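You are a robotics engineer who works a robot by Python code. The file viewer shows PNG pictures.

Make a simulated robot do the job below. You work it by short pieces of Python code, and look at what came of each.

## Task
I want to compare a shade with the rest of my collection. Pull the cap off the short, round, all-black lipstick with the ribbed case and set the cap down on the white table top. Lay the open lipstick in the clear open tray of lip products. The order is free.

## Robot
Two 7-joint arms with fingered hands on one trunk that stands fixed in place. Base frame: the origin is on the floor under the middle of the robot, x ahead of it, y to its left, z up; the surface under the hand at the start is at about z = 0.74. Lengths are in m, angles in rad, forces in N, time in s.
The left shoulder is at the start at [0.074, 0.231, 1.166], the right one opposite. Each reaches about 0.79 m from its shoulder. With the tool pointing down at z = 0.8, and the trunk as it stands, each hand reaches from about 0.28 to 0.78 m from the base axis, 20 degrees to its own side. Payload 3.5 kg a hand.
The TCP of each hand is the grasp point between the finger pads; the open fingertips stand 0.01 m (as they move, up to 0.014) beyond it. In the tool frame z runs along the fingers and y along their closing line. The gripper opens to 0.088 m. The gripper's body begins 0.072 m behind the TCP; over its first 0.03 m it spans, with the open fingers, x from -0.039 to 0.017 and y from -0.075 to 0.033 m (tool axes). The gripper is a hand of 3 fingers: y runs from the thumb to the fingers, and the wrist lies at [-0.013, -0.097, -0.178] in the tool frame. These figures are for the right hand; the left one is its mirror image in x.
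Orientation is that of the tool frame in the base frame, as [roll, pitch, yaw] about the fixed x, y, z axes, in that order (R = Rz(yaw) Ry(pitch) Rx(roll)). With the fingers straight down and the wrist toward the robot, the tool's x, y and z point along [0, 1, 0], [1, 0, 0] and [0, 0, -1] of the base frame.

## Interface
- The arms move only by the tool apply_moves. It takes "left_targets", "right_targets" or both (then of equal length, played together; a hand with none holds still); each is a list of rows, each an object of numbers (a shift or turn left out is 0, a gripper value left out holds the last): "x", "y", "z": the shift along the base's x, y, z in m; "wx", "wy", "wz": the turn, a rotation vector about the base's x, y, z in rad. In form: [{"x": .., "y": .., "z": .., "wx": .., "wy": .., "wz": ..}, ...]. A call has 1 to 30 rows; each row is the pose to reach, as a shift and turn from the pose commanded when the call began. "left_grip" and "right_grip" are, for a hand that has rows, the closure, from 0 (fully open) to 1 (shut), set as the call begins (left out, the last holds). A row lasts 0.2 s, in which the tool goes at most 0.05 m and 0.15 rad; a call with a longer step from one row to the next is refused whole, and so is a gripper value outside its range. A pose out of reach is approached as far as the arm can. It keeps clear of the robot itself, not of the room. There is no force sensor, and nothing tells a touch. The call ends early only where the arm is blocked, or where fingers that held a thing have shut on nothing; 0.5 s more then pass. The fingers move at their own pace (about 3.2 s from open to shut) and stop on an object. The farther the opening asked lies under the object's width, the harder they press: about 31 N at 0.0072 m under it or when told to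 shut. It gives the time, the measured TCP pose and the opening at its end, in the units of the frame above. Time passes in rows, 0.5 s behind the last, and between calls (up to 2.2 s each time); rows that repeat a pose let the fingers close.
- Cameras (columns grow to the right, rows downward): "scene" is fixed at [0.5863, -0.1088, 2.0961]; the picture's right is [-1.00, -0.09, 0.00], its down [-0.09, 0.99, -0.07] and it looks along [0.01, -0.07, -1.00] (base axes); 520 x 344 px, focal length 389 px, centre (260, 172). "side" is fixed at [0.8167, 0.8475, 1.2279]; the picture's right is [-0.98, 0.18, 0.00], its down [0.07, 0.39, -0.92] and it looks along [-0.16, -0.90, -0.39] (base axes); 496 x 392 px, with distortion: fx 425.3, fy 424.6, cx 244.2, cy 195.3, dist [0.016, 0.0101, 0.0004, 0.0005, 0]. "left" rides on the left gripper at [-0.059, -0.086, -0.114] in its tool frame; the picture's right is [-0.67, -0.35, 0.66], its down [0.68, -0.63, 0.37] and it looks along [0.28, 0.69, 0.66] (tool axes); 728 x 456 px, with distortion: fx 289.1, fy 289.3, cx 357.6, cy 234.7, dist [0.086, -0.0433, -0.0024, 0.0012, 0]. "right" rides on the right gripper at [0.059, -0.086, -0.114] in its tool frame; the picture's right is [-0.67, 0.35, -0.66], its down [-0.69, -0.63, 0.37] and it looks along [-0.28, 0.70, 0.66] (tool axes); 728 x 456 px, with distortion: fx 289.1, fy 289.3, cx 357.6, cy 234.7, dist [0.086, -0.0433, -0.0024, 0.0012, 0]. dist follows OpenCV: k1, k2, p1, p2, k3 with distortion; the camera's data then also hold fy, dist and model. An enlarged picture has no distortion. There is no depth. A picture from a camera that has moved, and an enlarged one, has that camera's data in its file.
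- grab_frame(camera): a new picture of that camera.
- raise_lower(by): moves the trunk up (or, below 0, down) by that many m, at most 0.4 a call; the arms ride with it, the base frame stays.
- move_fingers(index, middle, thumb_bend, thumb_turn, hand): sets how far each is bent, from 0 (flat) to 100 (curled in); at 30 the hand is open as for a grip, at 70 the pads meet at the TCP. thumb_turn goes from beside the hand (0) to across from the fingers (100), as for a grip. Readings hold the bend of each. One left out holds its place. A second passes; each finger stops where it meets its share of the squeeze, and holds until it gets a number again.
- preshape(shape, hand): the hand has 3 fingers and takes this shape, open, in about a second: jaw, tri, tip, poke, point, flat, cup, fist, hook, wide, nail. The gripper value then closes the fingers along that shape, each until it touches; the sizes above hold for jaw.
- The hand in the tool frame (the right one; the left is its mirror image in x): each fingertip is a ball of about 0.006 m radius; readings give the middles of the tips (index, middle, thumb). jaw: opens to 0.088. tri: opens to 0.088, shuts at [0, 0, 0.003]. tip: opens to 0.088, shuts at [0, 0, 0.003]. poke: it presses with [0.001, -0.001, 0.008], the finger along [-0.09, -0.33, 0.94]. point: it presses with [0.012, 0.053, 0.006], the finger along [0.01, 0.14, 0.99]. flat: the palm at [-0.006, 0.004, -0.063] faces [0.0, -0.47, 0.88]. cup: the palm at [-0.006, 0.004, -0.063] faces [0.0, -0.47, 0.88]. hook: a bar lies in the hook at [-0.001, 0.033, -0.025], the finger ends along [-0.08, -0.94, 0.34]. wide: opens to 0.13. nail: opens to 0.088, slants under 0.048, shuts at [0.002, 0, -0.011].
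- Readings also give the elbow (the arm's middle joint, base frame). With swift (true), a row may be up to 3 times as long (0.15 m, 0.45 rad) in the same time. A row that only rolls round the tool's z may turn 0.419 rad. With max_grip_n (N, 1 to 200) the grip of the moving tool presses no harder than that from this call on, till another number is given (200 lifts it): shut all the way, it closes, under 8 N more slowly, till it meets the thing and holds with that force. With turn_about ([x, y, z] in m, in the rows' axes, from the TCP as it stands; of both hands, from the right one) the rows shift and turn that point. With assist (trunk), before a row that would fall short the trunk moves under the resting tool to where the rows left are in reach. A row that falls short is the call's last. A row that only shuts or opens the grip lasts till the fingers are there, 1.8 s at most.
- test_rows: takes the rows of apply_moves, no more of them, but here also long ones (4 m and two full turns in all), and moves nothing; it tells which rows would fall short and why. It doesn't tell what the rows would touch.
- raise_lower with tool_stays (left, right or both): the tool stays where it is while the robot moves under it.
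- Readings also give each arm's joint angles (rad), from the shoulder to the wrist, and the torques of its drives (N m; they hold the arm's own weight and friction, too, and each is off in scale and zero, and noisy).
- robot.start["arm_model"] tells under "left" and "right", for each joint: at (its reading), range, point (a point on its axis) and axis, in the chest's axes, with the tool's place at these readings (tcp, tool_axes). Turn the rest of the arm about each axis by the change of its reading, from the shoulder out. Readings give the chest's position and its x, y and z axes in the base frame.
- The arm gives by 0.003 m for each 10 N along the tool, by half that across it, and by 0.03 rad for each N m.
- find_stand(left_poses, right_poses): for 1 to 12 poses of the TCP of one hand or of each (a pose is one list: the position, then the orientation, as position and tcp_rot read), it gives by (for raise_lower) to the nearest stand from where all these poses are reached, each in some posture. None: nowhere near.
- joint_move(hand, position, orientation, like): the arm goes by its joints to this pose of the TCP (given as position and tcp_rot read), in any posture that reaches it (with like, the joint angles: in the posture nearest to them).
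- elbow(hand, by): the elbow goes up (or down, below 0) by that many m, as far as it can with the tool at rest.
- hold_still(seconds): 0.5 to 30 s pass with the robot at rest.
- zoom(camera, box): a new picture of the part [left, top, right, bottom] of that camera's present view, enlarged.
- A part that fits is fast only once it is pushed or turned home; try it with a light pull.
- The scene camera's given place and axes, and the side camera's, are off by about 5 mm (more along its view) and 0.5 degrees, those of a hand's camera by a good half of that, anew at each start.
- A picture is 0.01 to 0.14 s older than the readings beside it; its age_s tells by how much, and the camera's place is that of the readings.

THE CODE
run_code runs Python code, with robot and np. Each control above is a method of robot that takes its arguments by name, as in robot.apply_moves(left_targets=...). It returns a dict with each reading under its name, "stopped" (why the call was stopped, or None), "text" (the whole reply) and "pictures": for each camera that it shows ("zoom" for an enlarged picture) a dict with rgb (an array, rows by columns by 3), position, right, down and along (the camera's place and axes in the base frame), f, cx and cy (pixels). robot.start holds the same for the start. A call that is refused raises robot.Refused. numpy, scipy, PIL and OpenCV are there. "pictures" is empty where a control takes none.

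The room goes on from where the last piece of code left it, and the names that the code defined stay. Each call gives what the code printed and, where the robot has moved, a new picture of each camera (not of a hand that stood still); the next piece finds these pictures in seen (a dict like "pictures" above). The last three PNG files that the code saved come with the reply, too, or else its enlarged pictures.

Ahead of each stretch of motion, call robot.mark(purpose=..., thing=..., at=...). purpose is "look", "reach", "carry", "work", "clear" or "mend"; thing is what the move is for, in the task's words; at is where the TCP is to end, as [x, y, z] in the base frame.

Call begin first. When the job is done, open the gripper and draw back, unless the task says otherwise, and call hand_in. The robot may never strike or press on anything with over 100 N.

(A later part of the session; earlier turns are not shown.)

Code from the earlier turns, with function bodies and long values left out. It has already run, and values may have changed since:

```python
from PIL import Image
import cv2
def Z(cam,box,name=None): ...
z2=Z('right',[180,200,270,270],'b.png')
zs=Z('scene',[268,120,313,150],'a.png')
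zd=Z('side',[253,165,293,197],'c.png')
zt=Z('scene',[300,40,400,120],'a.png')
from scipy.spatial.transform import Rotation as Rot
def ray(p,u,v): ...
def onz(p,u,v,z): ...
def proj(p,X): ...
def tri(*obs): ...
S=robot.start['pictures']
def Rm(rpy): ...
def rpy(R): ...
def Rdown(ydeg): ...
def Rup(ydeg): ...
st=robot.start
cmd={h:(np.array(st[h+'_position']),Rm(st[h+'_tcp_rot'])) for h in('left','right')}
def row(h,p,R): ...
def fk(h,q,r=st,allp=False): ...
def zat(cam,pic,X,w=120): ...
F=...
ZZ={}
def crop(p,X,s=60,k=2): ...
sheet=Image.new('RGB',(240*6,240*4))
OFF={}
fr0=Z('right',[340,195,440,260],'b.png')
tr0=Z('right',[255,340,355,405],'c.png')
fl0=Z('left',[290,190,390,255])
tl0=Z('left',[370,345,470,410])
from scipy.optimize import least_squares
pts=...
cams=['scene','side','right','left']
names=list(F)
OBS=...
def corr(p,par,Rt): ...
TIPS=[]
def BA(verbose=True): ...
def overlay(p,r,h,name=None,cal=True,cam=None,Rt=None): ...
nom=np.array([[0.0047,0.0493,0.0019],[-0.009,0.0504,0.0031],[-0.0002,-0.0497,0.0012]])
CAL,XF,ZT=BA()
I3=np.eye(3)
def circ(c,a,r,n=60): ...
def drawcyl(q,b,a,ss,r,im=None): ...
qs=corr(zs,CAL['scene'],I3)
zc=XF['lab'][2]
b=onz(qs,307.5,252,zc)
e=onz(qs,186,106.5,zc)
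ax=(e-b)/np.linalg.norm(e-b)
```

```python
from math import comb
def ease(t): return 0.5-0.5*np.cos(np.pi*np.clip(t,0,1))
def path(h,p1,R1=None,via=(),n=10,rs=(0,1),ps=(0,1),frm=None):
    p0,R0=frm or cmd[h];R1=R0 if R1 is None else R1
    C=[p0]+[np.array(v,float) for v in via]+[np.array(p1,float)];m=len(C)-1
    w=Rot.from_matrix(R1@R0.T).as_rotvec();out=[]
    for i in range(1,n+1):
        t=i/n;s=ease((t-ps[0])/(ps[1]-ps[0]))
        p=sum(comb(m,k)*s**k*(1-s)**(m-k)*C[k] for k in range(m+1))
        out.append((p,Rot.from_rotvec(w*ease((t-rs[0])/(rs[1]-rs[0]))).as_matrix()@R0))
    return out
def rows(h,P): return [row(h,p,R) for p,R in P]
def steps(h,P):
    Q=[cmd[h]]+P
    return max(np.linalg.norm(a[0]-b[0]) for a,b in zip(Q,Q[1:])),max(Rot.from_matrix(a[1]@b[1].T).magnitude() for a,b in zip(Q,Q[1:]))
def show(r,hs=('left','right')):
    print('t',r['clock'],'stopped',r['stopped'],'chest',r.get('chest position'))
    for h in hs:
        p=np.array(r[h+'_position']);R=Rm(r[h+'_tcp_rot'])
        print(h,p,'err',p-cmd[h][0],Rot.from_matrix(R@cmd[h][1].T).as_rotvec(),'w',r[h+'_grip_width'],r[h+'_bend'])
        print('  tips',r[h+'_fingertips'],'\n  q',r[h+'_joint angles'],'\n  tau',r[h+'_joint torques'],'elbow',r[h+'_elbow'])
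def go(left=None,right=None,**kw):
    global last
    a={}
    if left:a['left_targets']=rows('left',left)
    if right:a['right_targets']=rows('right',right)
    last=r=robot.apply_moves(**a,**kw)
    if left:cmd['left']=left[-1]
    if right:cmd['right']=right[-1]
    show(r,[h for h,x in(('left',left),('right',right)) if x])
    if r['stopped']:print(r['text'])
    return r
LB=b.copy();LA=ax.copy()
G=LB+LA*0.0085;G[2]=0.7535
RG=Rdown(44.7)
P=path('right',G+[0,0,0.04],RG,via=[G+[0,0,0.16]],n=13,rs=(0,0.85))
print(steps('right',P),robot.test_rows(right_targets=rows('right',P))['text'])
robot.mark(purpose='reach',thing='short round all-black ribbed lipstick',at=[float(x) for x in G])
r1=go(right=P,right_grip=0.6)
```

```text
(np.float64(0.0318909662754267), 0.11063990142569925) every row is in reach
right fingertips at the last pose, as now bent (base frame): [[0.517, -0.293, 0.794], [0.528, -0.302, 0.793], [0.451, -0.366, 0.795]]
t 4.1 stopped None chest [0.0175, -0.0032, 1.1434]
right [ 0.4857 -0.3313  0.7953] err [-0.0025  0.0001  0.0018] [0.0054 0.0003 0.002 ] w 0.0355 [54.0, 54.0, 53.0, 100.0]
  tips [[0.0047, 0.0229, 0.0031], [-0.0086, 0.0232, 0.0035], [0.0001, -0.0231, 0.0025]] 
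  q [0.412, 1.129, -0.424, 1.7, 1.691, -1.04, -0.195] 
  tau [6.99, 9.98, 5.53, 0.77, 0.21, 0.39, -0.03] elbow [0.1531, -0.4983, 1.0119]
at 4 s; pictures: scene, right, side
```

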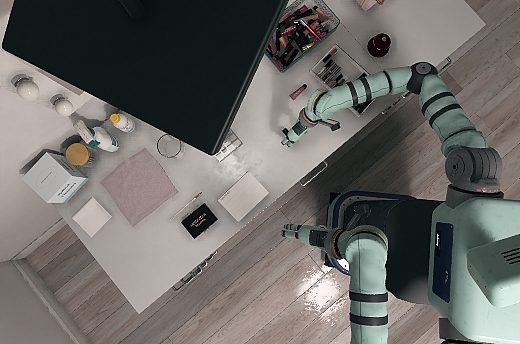

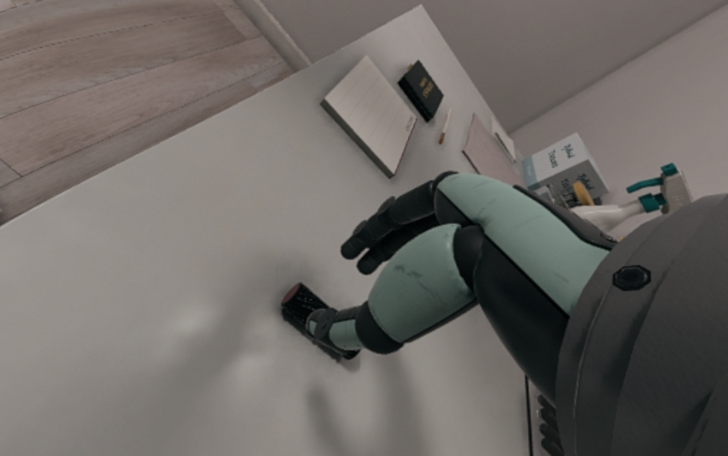

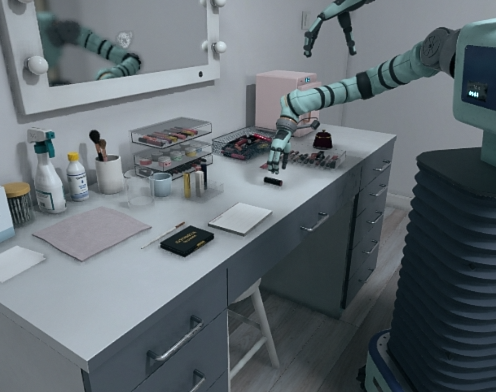

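```python
g=robot.grab_frame(camera='right');print(g.keys());print(g['text'])
pr=g['pictures']['right'];print({a:b for a,b in pr.items() if a!='rgb'})
print({a:b for a,b in r1['pictures']['right'].items() if a!='rgb'} if r1['pictures'] else None)
def camR(p): return np.c_[p['right'],p['down'],p['along']]
MOUNT={}
for h in('left','right'):
    R=Rm(st[h+'_tcp_rot']);MOUNT[h]=(R.T@(S[h]['position']-st[h+'_position']),R.T@camR(S[h]))
print(MOUNT)
def pose_from(h,p):
    R=Rot.from_matrix(camR(p)@MOUNT[h][1].T).as_matrix();return p['position']-R@MOUNT[h][0],R
P1,R1=pose_from('right',pr);print(P1,P1-cmd['right'][0],Rot.from_matrix(R1@cmd['right'][1].T).as_rotvec())
za=Z('right',[250,230,410,370])
qa=corr(za,CAL['right'],R1)
rr=dict(r1);rr['right_position']=P1;rr['right_tcp_rot']=rpy(R1)
Image.fromarray(drawcyl(qa,LB,LA,[0,0.022,0.058],0.009,overlay(za,rr,'right'))).save('a.png')
sheet=Image.new('RGB',(240*5,240))
for i,n in enumerate(['n1','n2','n3','n4','lab']):
    ZZ['right1',n]=zat('right',pr,XF[n],120)
    im,OFF['right1',n]=crop(ZZ['right1',n],XF[n]);sheet.paste(im,(240*i,0))
sheet.save('b.png')
Image.fromarray(ZZ['right1','lab']['rgb']).save('c.png')
```

```text
dict_keys(['stopped', 'text', 'taken', 'pictures'])
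taken
{'position': array([ 0.384 , -0.3509,  0.9109]), 'right': array([ 0.7192, -0.2332,  0.6544]), 'down': array([ 0.0339, -0.9292, -0.3682]), 'along': array([ 0.6939,  0.287 , -0.6603]), 'f': 289.1, 'cx': 357.6, 'cy': 234.7, 'fy': 289.3, 'dist': array([ 0.086 , -0.0433, -0.0024,  0.0012,  0.    ]), 'model': 'radial', 'age_s': 0.037}
None
{'left': (array([-0.058 , -0.0872, -0.116 ]), array([[-0.6697,  0.6856,  0.2857],
       [-0.3475, -0.6292,  0.6953],
       [ 0.6564,  0.3662,  0.6595]])), 'right': (array([ 0.0576, -0.0875, -0.115 ]), array([[-0.6691, -0.6871, -0.2832],
       [ 0.3496, -0.6273,  0.6959],
       [-0.6559,  0.3665,  0.66  ]]))}
[ 0.4867 -0.3304  0.7958] [-0.0016  0.001   0.0023] [ 0.0018  0.0013 -0.0033]
at 4 s; pictures: a.png, b.png, c.png
```

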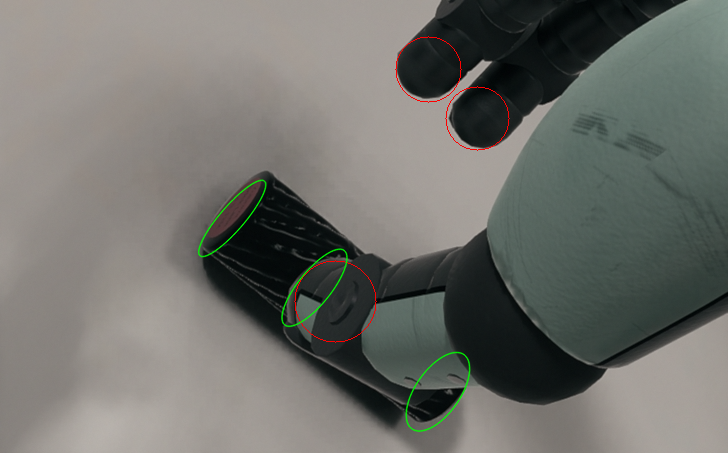

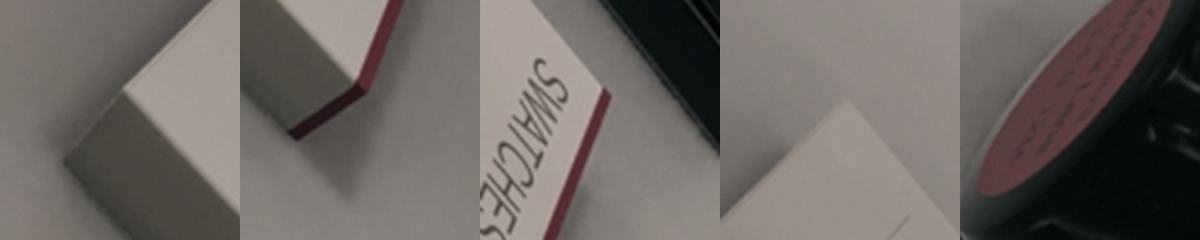

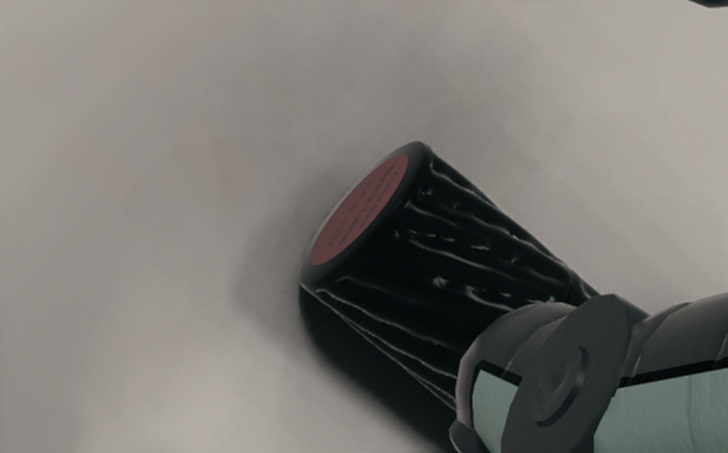

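```python
for n,i,(u,v) in [('n1',0,(124,89)),('n1b',0,(64,160)),('n2',1,(367,92)),('n2b',1,(297,141)),('n3',2,(612,94)),('n4',3,(846,98))]:
    k=('right1',n[:2]);o=OFF[k]
    OBS.append(('right',ZZ[k],n,np.array([o[0]+(u-240*i)/2,o[1]+v/2]),R1,1))
OBS.append(('right',ZZ['right1','lab'],'lab',np.array([359.,209]),R1,1))
CAL,XF,ZT=BA()
qa=corr(za,CAL['right'],R1);ql=corr(ZZ['right1','lab'],CAL['right'],R1)
for z in(0.7485,0.7492,0.750):print(onz(ql,359,209,z))
LB=onz(ql,359,209,XF['lab'][2])
Image.fromarray(drawcyl(qa,LB,LA,[0.0008,0.022,0.0575],0.0092,overlay(za,rr,'right'))).save('a.png')
zb=Z('side',[243,140,313,195])
Image.fromarray(drawcyl(corr(zb,CAL['side'],I3),LB,LA,[0.0008,0.022,0.0575],0.0092,overlay(zb,rr,'right',cam='side',Rt=I3))).save('b.png')
print(fk('right',r1['right_joint angles'],r1))
```

```text
rms 0.41727766816308154 max 1.3925105548023031 table 0.740937817600052 0.0010988703845368239
scene [-0.0002 -0.0003  0.0038 -0.004   0.0011  0.0045] [0.0036 0.0037 0.0027 0.0027 0.0027 0.0024]
side [-0.0016 -0.0015  0.0013  0.0005  0.0038 -0.0036] [0.0029 0.003  0.003  0.0025 0.0032 0.0022]
right [-0.0015  0.0005 -0.0005  0.0024  0.0039  0.0002] [0.0007 0.0006 0.0008 0.0016 0.0017 0.0021]
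left [ 0.0003  0.001   0.0001 -0.0026 -0.0001  0.0006] [0.0007 0.0007 0.0008 0.0023 0.0021 0.0024]
lab [ 0.4817 -0.3239  0.75  ]
n1 [ 0.5551 -0.1394  0.7497]
n1b [ 0.5553 -0.1391  0.741 ]
n2 [ 0.6343 -0.2085  0.7497]
n2b [ 0.6346 -0.2084  0.7409]
n3 [ 0.7311 -0.0971  0.7499]
n3b [ 0.731  -0.0974  0.7409]
n4 [ 0.6517 -0.0282  0.7496]
n4b [ 0.6517 -0.0287  0.7409]
t1 [ 0.5154 -0.4872  0.7479]
t2 [ 0.4983 -0.471   0.7478]
[ 0.4829 -0.3235  0.7485]
[ 0.4825 -0.3236  0.7492]
[ 0.482  -0.3237  0.75  ]
(array([ 0.4845, -0.3315,  0.7981]), array([[-0.7035,  0.7108,  0.0019],
       [ 0.7108,  0.7034,  0.0018],
       [-0.0002,  0.0026, -1.    ]]))
at 4 s; pictures: a.png, b.png
```

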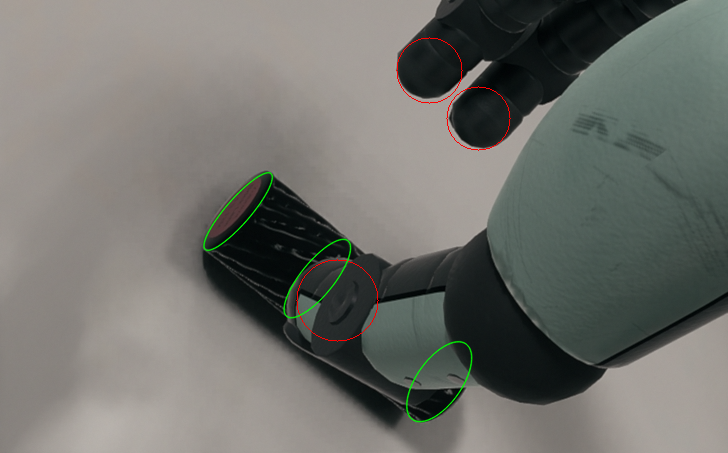

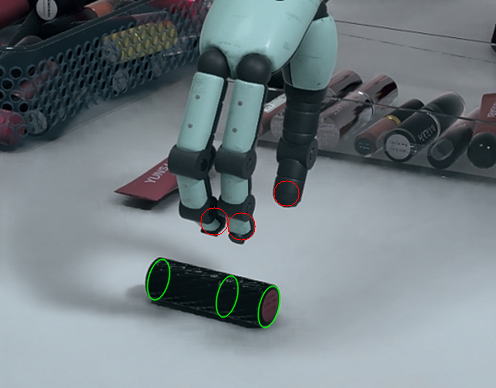

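```python
T=LB+LA*0.0085-RG[:,1]*0.0003;T[2]=0.7525
d=T-P1;print(d)
r2=go(right=path('right',cmd['right'][0]+d,n=5))
pr=robot.grab_frame(camera='right')['pictures']['right']
P2,R2=pose_from('right',pr);print(P2,P2-T)
def withpose(r,h,P,R):
    rr=dict(r);rr[h+'_position']=P;rr[h+'_tcp_rot']=rpy(R);return rr
rr=withpose(r2,'right',P2,R2)
za=Z('right',[260,220,420,350])
Image.fromarray(drawcyl(corr(za,CAL['right'],R2),LB,LA,[0.0008,0.022,0.0575],0.0094,overlay(za,rr,'right'))).save('a.png')
zb=Z('side',[248,155,298,195])
Image.fromarray(drawcyl(corr(zb,CAL['side'],I3),LB,LA,[0.0008,0.022,0.0575],0.0094,overlay(zb,rr,'right',cam='side',Rt=I3))).save('b.png')
print('base end in tool',R2.T@(LB-P2))
```

```text
[ 0.001   0.0004 -0.0433]
t 5.5 stopped None chest [0.0176, -0.0033, 1.1434]
right [ 0.4872 -0.3318  0.7506] err [-0.0021 -0.0008  0.0004] [0.0054 0.0003 0.002 ] w 0.0355 [54.0, 54.0, 53.0, 100.0]
  tips [[0.0047, 0.0229, 0.0031], [-0.0086, 0.0232, 0.0035], [0.0001, -0.0231, 0.0025]] 
  q [0.4, 1.04, -0.454, 1.599, 1.644, -0.988, -0.295] 
  tau [7.22, 9.59, 4.93, 1.47, 0.08, 0.38, 0.04] elbow [0.1565, -0.4848, 0.9907]
[ 0.4877 -0.3289  0.7523] [-0.      0.0011 -0.0002]
base end in tool [ 0.0077 -0.0005  0.0023]
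at 6 s; pictures: scene, right, side, a.png, b.png
```

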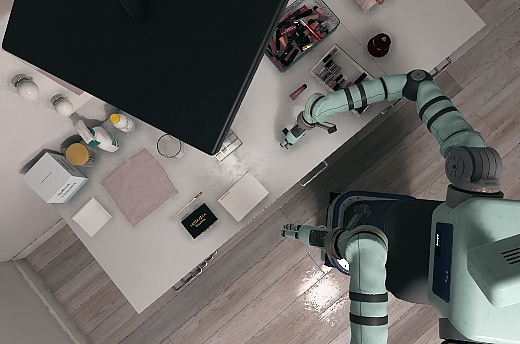

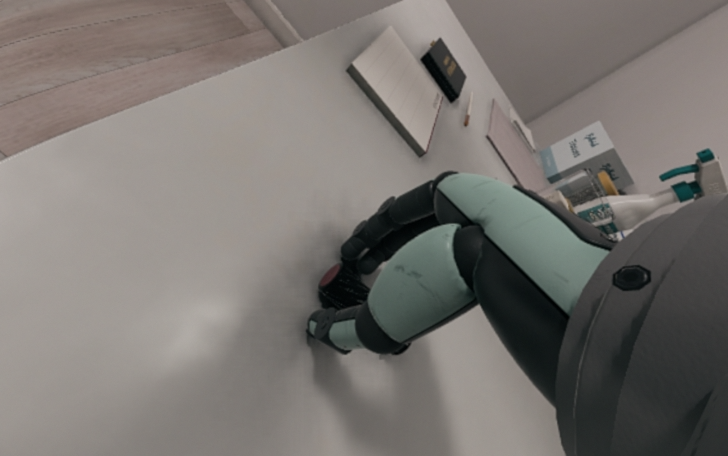

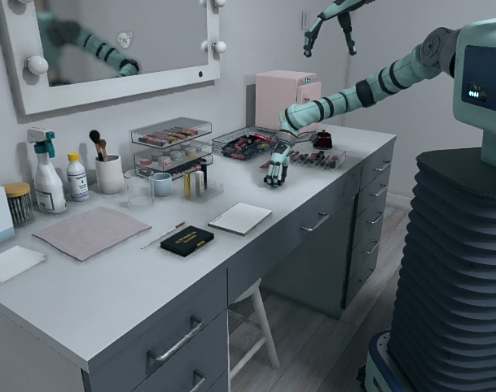

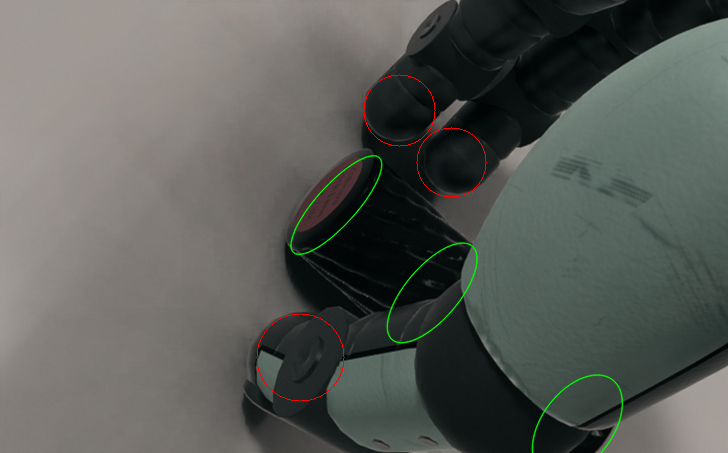

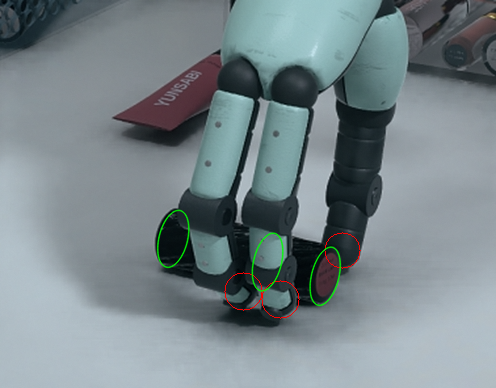

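```python
qa=corr(za,CAL['right'],R2)
def label_center(p,box=None):
    im=p['rgb'].astype(int);m=((im[...,0]-im[...,1]>22)&(im[...,0]>45)).astype(np.uint8)
    n,l,s,c=cv2.connectedComponentsWithStats(cv2.morphologyEx(m,cv2.MORPH_CLOSE,np.ones((5,5),np.uint8)))
    i=1+np.argmax(s[1:,4]);return c[i],s[i,4]
c,a=label_center(za);print(c,a)
for z in(0.749,0.750,0.751):print(R2.T@(onz(qa,*c,z)-P2))
zt2=Z('scene',[300,40,400,120],'a.png')
```

```text
[328.1718 193.8473] 2037
[0.0083 0.0007 0.0034]
[ 0.0087 -0.0001  0.0024]
[ 0.0091 -0.0008  0.0014]
at 6 s; pictures: a.png
```

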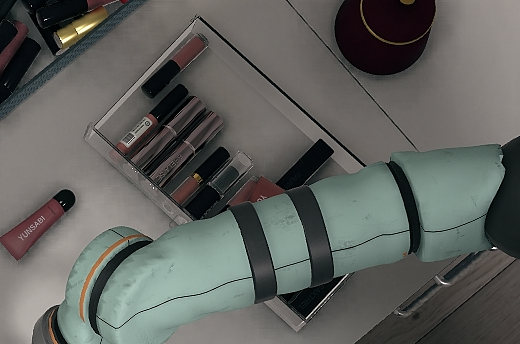

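```python
r3=go(right=[cmd['right']],right_grip=1.0,max_grip_n=22)
pr=robot.grab_frame(camera='right')['pictures']['right']
P3,R3=pose_from('right',pr)
rr=withpose(r3,'right',P3,R3)
za3=Z('right',[260,220,420,350])
c,a=label_center(za3);print(c,a)
Image.fromarray(overlay(za3,rr,'right')).save('a.png')
zb=Z('side',[248,155,298,195],'b.png')
zs3=Z('scene',[268,120,313,150],'c.png')
```

```text
t 7.2 stopped None chest [0.0176, -0.0033, 1.1434]
right [ 0.4874 -0.3317  0.7508] err [-0.0019 -0.0007  0.0006] [0.0054 0.0003 0.002 ] w 0.0116 [66.0, 65.0, 62.0, 100.0]
  tips [[0.0065, 0.0116, 0.0034], [-0.0091, 0.0118, 0.0029], [0.0, -0.0143, 0.0018]] 
  q [0.4, 1.04, -0.454, 1.599, 1.644, -0.988, -0.295] 
  tau [7.41, 9.56, 5.11, 1.4, 0.17, 0.36, -0.02] elbow [0.1565, -0.4848, 0.9907]
[323.5312 198.1867] 2148
at 7 s; pictures: scene, right, side, a.png, b.png, c.png
```

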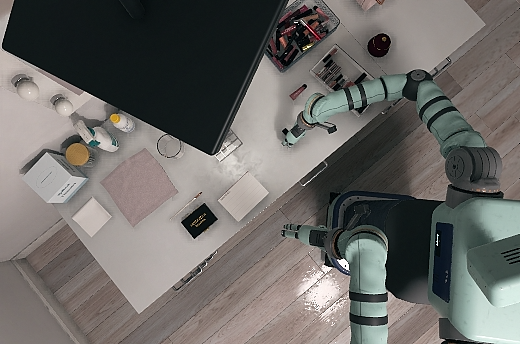

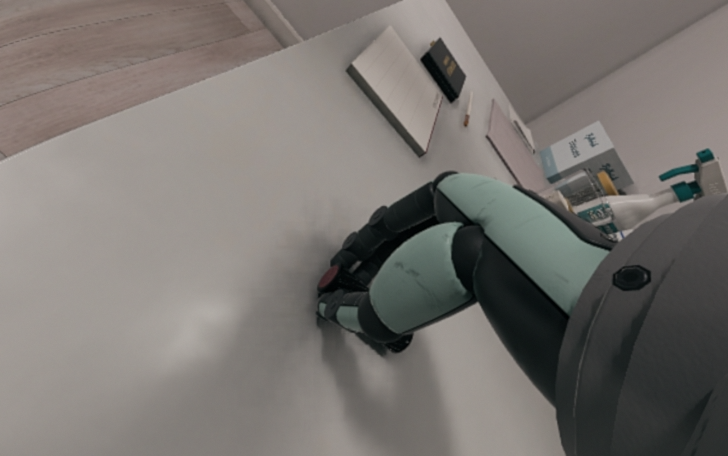

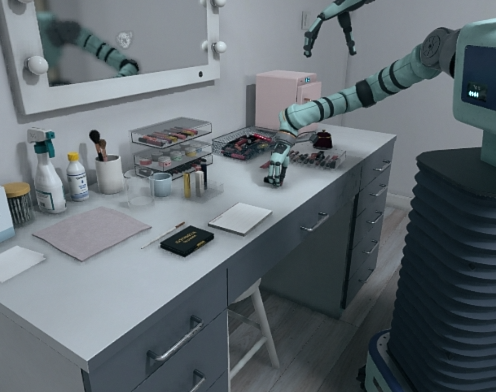

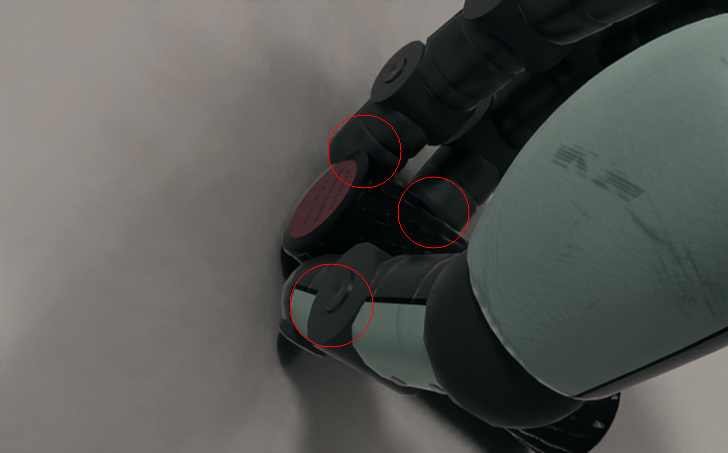

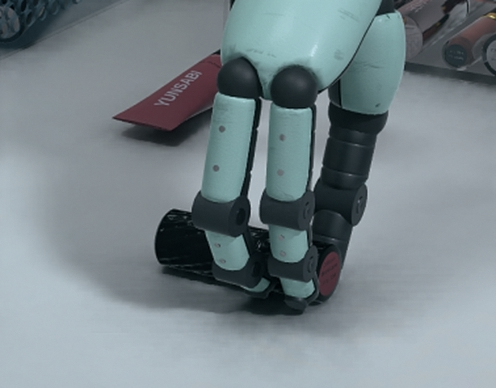

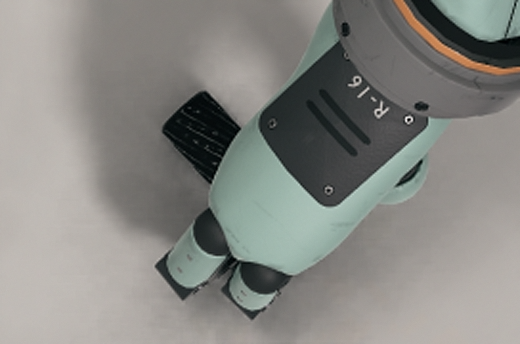

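```python
za4=Z('right',[260,220,420,350]);print(label_center(za4),np.abs(za4['rgb'].astype(int)-za3['rgb']).mean())
H=np.array([0.50,-0.265,0.885]);RH=Rup(60);RL=Rdown(-38)
PR=path('right',H,RH,via=[cmd['right'][0]+[0,0,0.12]],n=21,rs=(0.15,1),ps=(0,0.85))
# cap top is 0.049 above the right TCP
LG=H+[0,0,0.049-0.009]-RL[:,0]*0.002
PL=path('left',LG+[0,0,0.045],RL,via=[LG+[0,0,0.17]],n=21,rs=(0.15,0.9),ps=(0.15,1))
print(steps('right',PR),steps('left',PL))
print(robot.test_rows(right_targets=rows('right',PR),left_targets=rows('left',PL))['text'])
def hull(h,p,R):
    s=1 if h=='right' else -1
    pts=[[0,0,0],[0,0.04,-0.04],[0,-0.04,-0.04],[-0.01,0,-0.09],[-0.013,-0.05,-0.12],[-0.013,-0.097,-0.178],[0.059,-0.086,-0.114]]
    return np.array([p+R@(np.array(x)*[s,1,1]) for x in pts])
print([round(float(np.linalg.norm(hull('right',*a)[:,None]-hull('left',*b)[None],axis=2).min()),3) for a,b in zip(PR,PL)])
print([round(float(hull('right',*a)[:,2].min()),3) for a in PR])
```

```text
(array([323.3229, 198.2245]), np.int32(2205)) 5.311556453112744
(np.float64(0.014598985204056543), 0.13921857943427696) (np.float64(0.02804928425038504), 0.06576059216854428)
every row is in reach
left fingertips at the last pose, as now bent (base frame): [[0.533, -0.299, 0.971], [0.543, -0.289, 0.97], [0.458, -0.234, 0.971]]
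right fingertips at the last pose, as now bent (base frame): [[0.506, -0.257, 0.881], [0.506, -0.256, 0.896], [0.493, -0.278, 0.887]]
[0.425, 0.422, 0.416, 0.406, 0.387, 0.359, 0.325, 0.288, 0.248, 0.211, 0.178, 0.152, 0.135, 0.127, 0.123, 0.122, 0.114, 0.102, 0.093, 0.087, 0.085]
[0.752, 0.757, 0.766, 0.777, 0.79, 0.804, 0.819, 0.832, 0.845, 0.856, 0.865, 0.872, 0.877, 0.88, 0.869, 0.857, 0.846, 0.837, 0.831, 0.827, 0.826]
at 7 s; pictures: scene, side, 074_zoom.png
```

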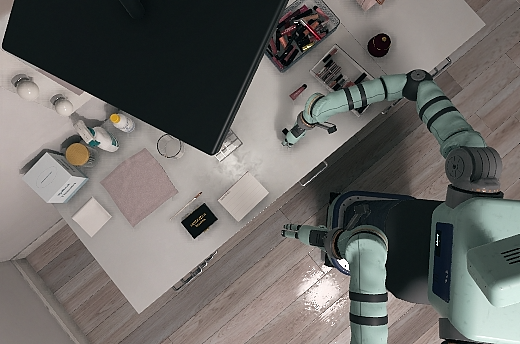

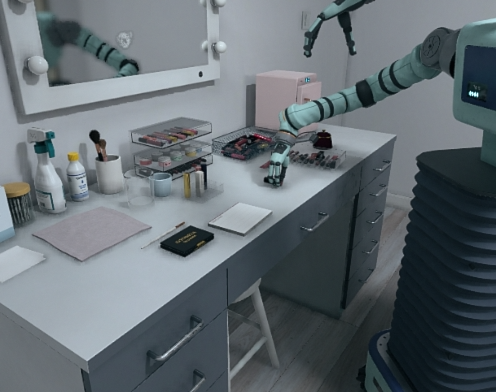

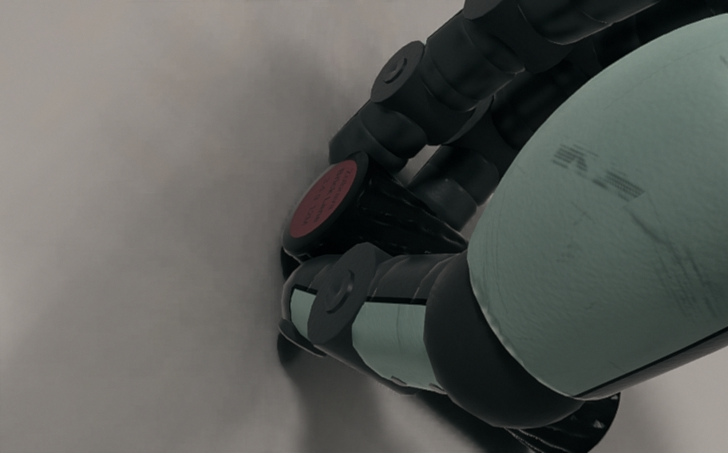

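```python
robot.mark(purpose='carry',thing='ribbed black lipstick, cap up, to the left hand',at=[float(x) for x in H])
r4=go(left=PL,right=PR,left_grip=0.57)
def poses():
    o={}
    for h in('left','right'):
        p=robot.grab_frame(camera=h)['pictures'][h];o[h]=pose_from(h,p)+(p,)
    return o
ps=poses()
for h in ps:print(h,ps[h][0],ps[h][0]-cmd[h][0],Rot.from_matrix(ps[h][1]@cmd[h][1].T).as_rotvec())
za5=Z('right',[260,220,420,350],'a.png');print(label_center(za5))
zl5=zat('left',ps['left'][2],H+[0,0,0.04],170);Image.fromarray(zl5['rgb']).save('b.png')
zd5=zat('side',S['side'],H+[0,0,0.04],66);Image.fromarray(zd5['rgb']).save('c.png')
```

```text
t 12.3 stopped None chest [0.0181, -0.0029, 1.1429]
left [ 0.4973 -0.2649  0.9735] err [-0.0015  0.0017  0.0035] [-0.0022  0.0037  0.0034] w 0.0384 [53.0, 53.0, 51.0, 100.0]
  tips [[-0.0047, 0.025, 0.0024], [0.0092, 0.0253, 0.0033], [0.0005, -0.0255, 0.0022]] 
  q [1.925, -0.051, -1.407, 0.929, -2.19, 1.169, -2.606] 
  tau [12.66, 6.02, 4.72, -0.89, -0.06, -0.19, 0.0] elbow [0.3371, 0.0781, 1.1747]
right [ 0.4978 -0.2637  0.8876] err [-0.0022  0.0013  0.0026] [ 0.0018  0.0055 -0.0006] w 0.0107 [65.0, 66.0, 62.0, 100.0]
  tips [[0.0066, 0.0114, 0.0041], [-0.0093, 0.0103, 0.0027], [0.0025, -0.0137, 0.0019]] 
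  q [0.066, 0.737, -0.454, 2.14, -0.656, -0.693, 0.017] 
  tau [3.85, 5.77, 3.16, 3.42, -0.34, 0.05, -0.04] elbow [0.0663, -0.4356, 0.9037]
left [ 0.4993 -0.2646  0.9714] [0.0005 0.002  0.0014] [-0.0015  0.0045  0.0021]
right [ 0.4994 -0.2621  0.8888] [-0.0006  0.0029  0.0038] [ 0.0019  0.0035 -0.002 ]
(array([  4.8172, 141.0522]), np.int32(268))
at 12 s; pictures: scene, right, left, side, a.png, b.png, c.png
```

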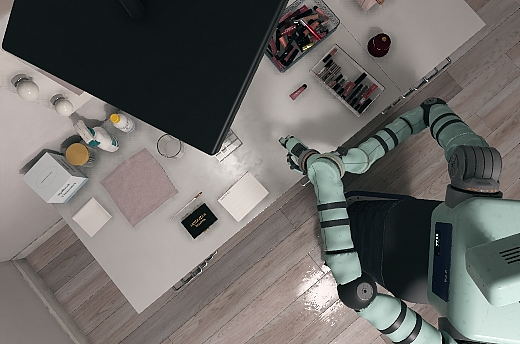

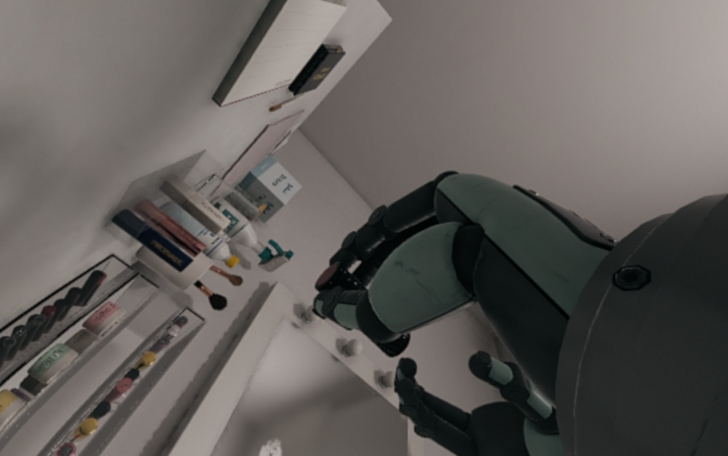

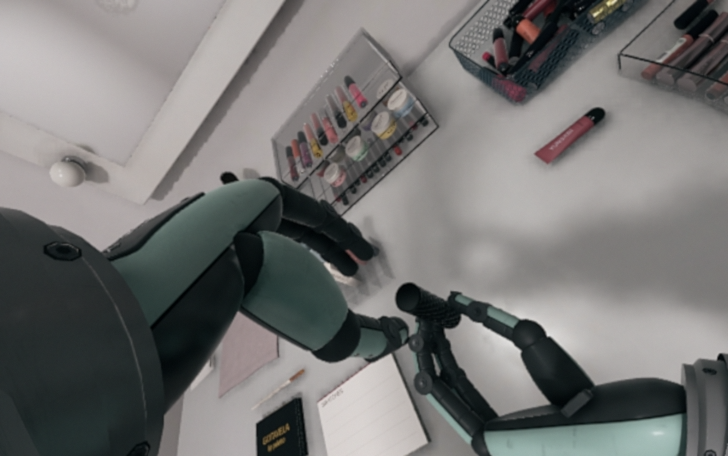

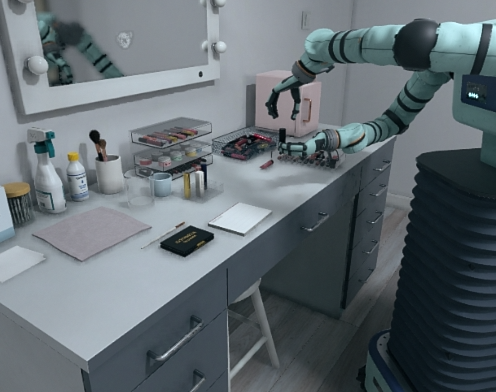

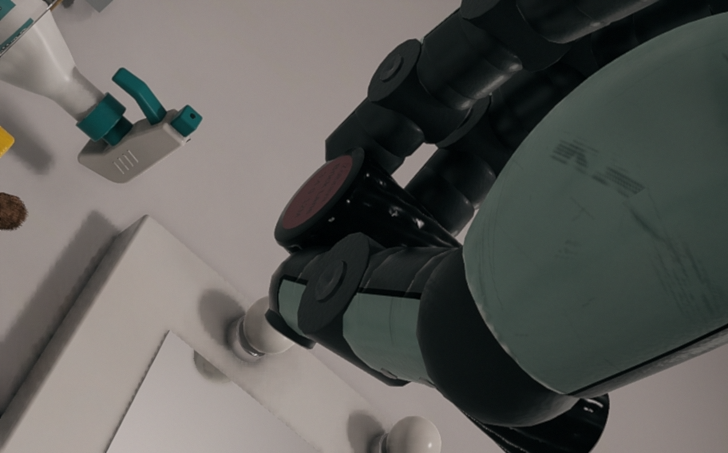

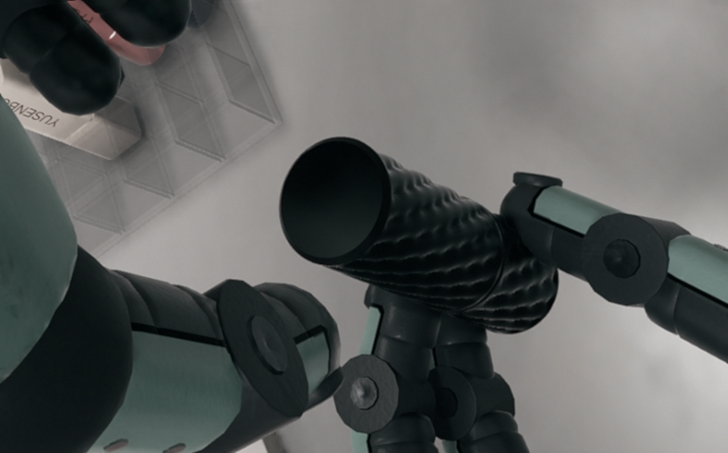

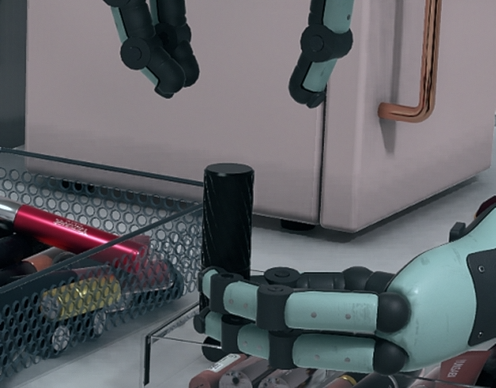

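```python
PLm,RLm,_=ps['left'];PRm,RRm,_=ps['right']
ql=corr(zl5,CAL['left'],RLm);qd=corr(zd5,CAL['side'],I3)
zr5=Z('right',[300,250,540,400]);qr=corr(zr5,CAL['right'],RRm)
rr=withpose(withpose(r4,'left',PLm,RLm),'right',PRm,RRm)
top,e=tri((ql,334,200),(qd,229,168));print('top',top,e,'in left tool',RLm.T@(top-PLm),'in right tool',RRm.T@(top-PRm))
qr2=corr(za5,CAL['right'],RRm)
bot,e=tri((qr2,317,192),(qd,225,356));print('bot',bot,e,RRm.T@(bot-PRm),np.linalg.norm(top-bot))
A=(top-bot)/np.linalg.norm(top-bot);print(A)
ss=[-0.0005,-0.036,-0.0575]
im=overlay(zl5,rr,'left');t=dict(zl5);t['rgb']=im;im=overlay(t,rr,'right',cam='left',Rt=RLm)
Image.fromarray(drawcyl(ql,top,A,ss,0.0092,im)).save('a.png')
im=overlay(zd5,rr,'left',cam='side',Rt=I3);t=dict(zd5);t['rgb']=im;im=overlay(t,rr,'right',cam='side',Rt=I3)
Image.fromarray(drawcyl(qd,top,A,ss,0.0092,im)).resize((992,784),Image.BICUBIC).save('b.png')
im=overlay(zr5,rr,'right');t=dict(zr5);t['rgb']=im;im=overlay(t,rr,'left',cam='right',Rt=RRm)
Image.fromarray(drawcyl(qr,top,A,ss,0.0092,im)).save('c.png')
```

```text
top [ 0.5005 -0.2675  0.9364] [7.740430043320759e-05, 7.740430043332502e-05] in left tool [-0.0015  0.0028  0.035 ] in right tool [-0.0477 -0.0042  0.0035]
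bot [ 0.499  -0.2632  0.8713] [0.006373539249204625, 0.006373539249204541] [ 0.0174 -0.0011  0.0003] 0.06527655427927942
[ 0.023  -0.0669  0.9975]
at 12 s; pictures: a.png, b.png, c.png
```

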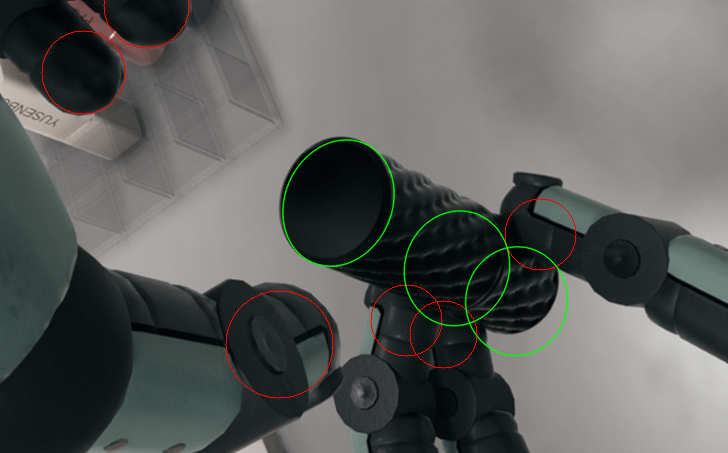

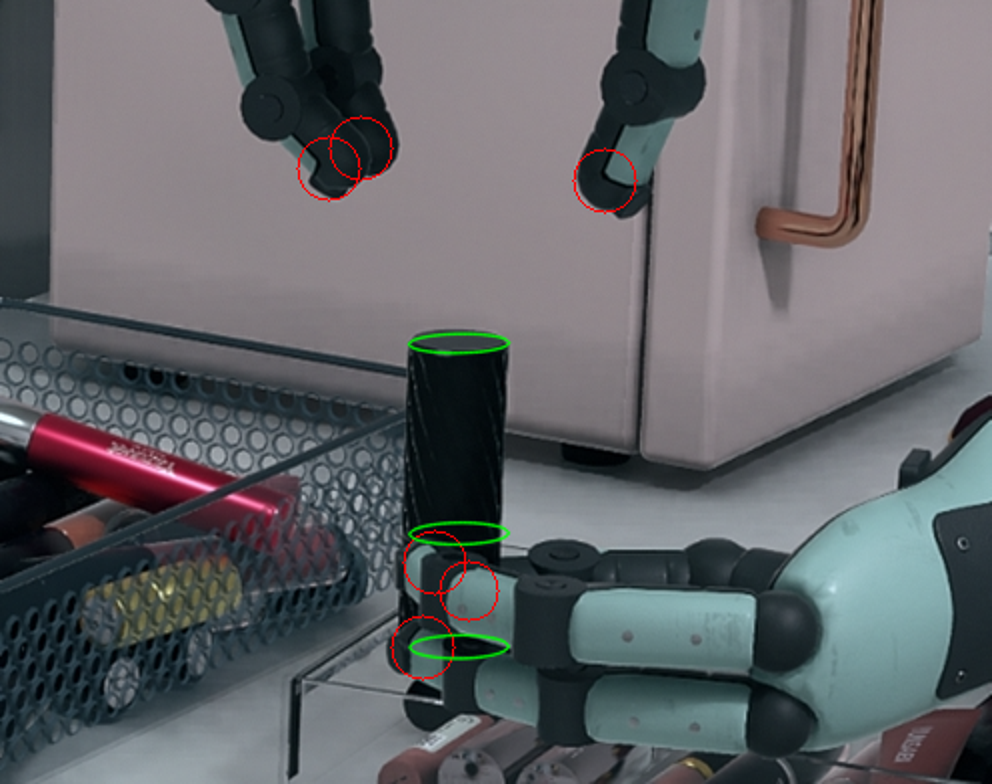

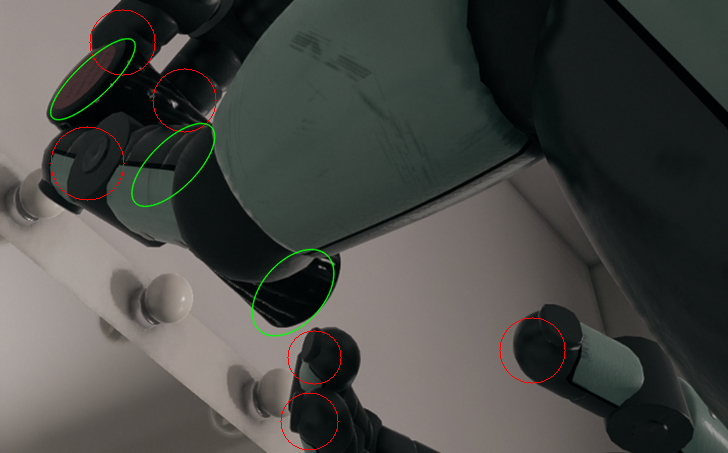

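```python
def gam(im,g=0.55): return (255*(im/255.)**g).astype(np.uint8)
zl6=zat('left',ps['left'][2],top-[0,0,0.025],85);Image.fromarray(gam(zl6['rgb'])).resize((1456,912),Image.BICUBIC).save('a.png');print(zl6['rgb'].shape)
zd6=zat('side',S['side'],top-[0,0,0.008],56);Image.fromarray(gam(zd6['rgb'])).resize((992,784),Image.BICUBIC).save('b.png');print(zd6['rgb'].shape)
zt3=Z('scene',[290,40,410,120]);Image.fromarray(gam(zt3['rgb'],0.75)).resize((1560,1032),Image.BICUBIC).save('c.png');print(zt3['rgb'].shape)
```

```text
(453, 728, 3)
(388, 496, 3)
(344, 520, 3)
at 12 s; pictures: a.png, b.png, c.png
```

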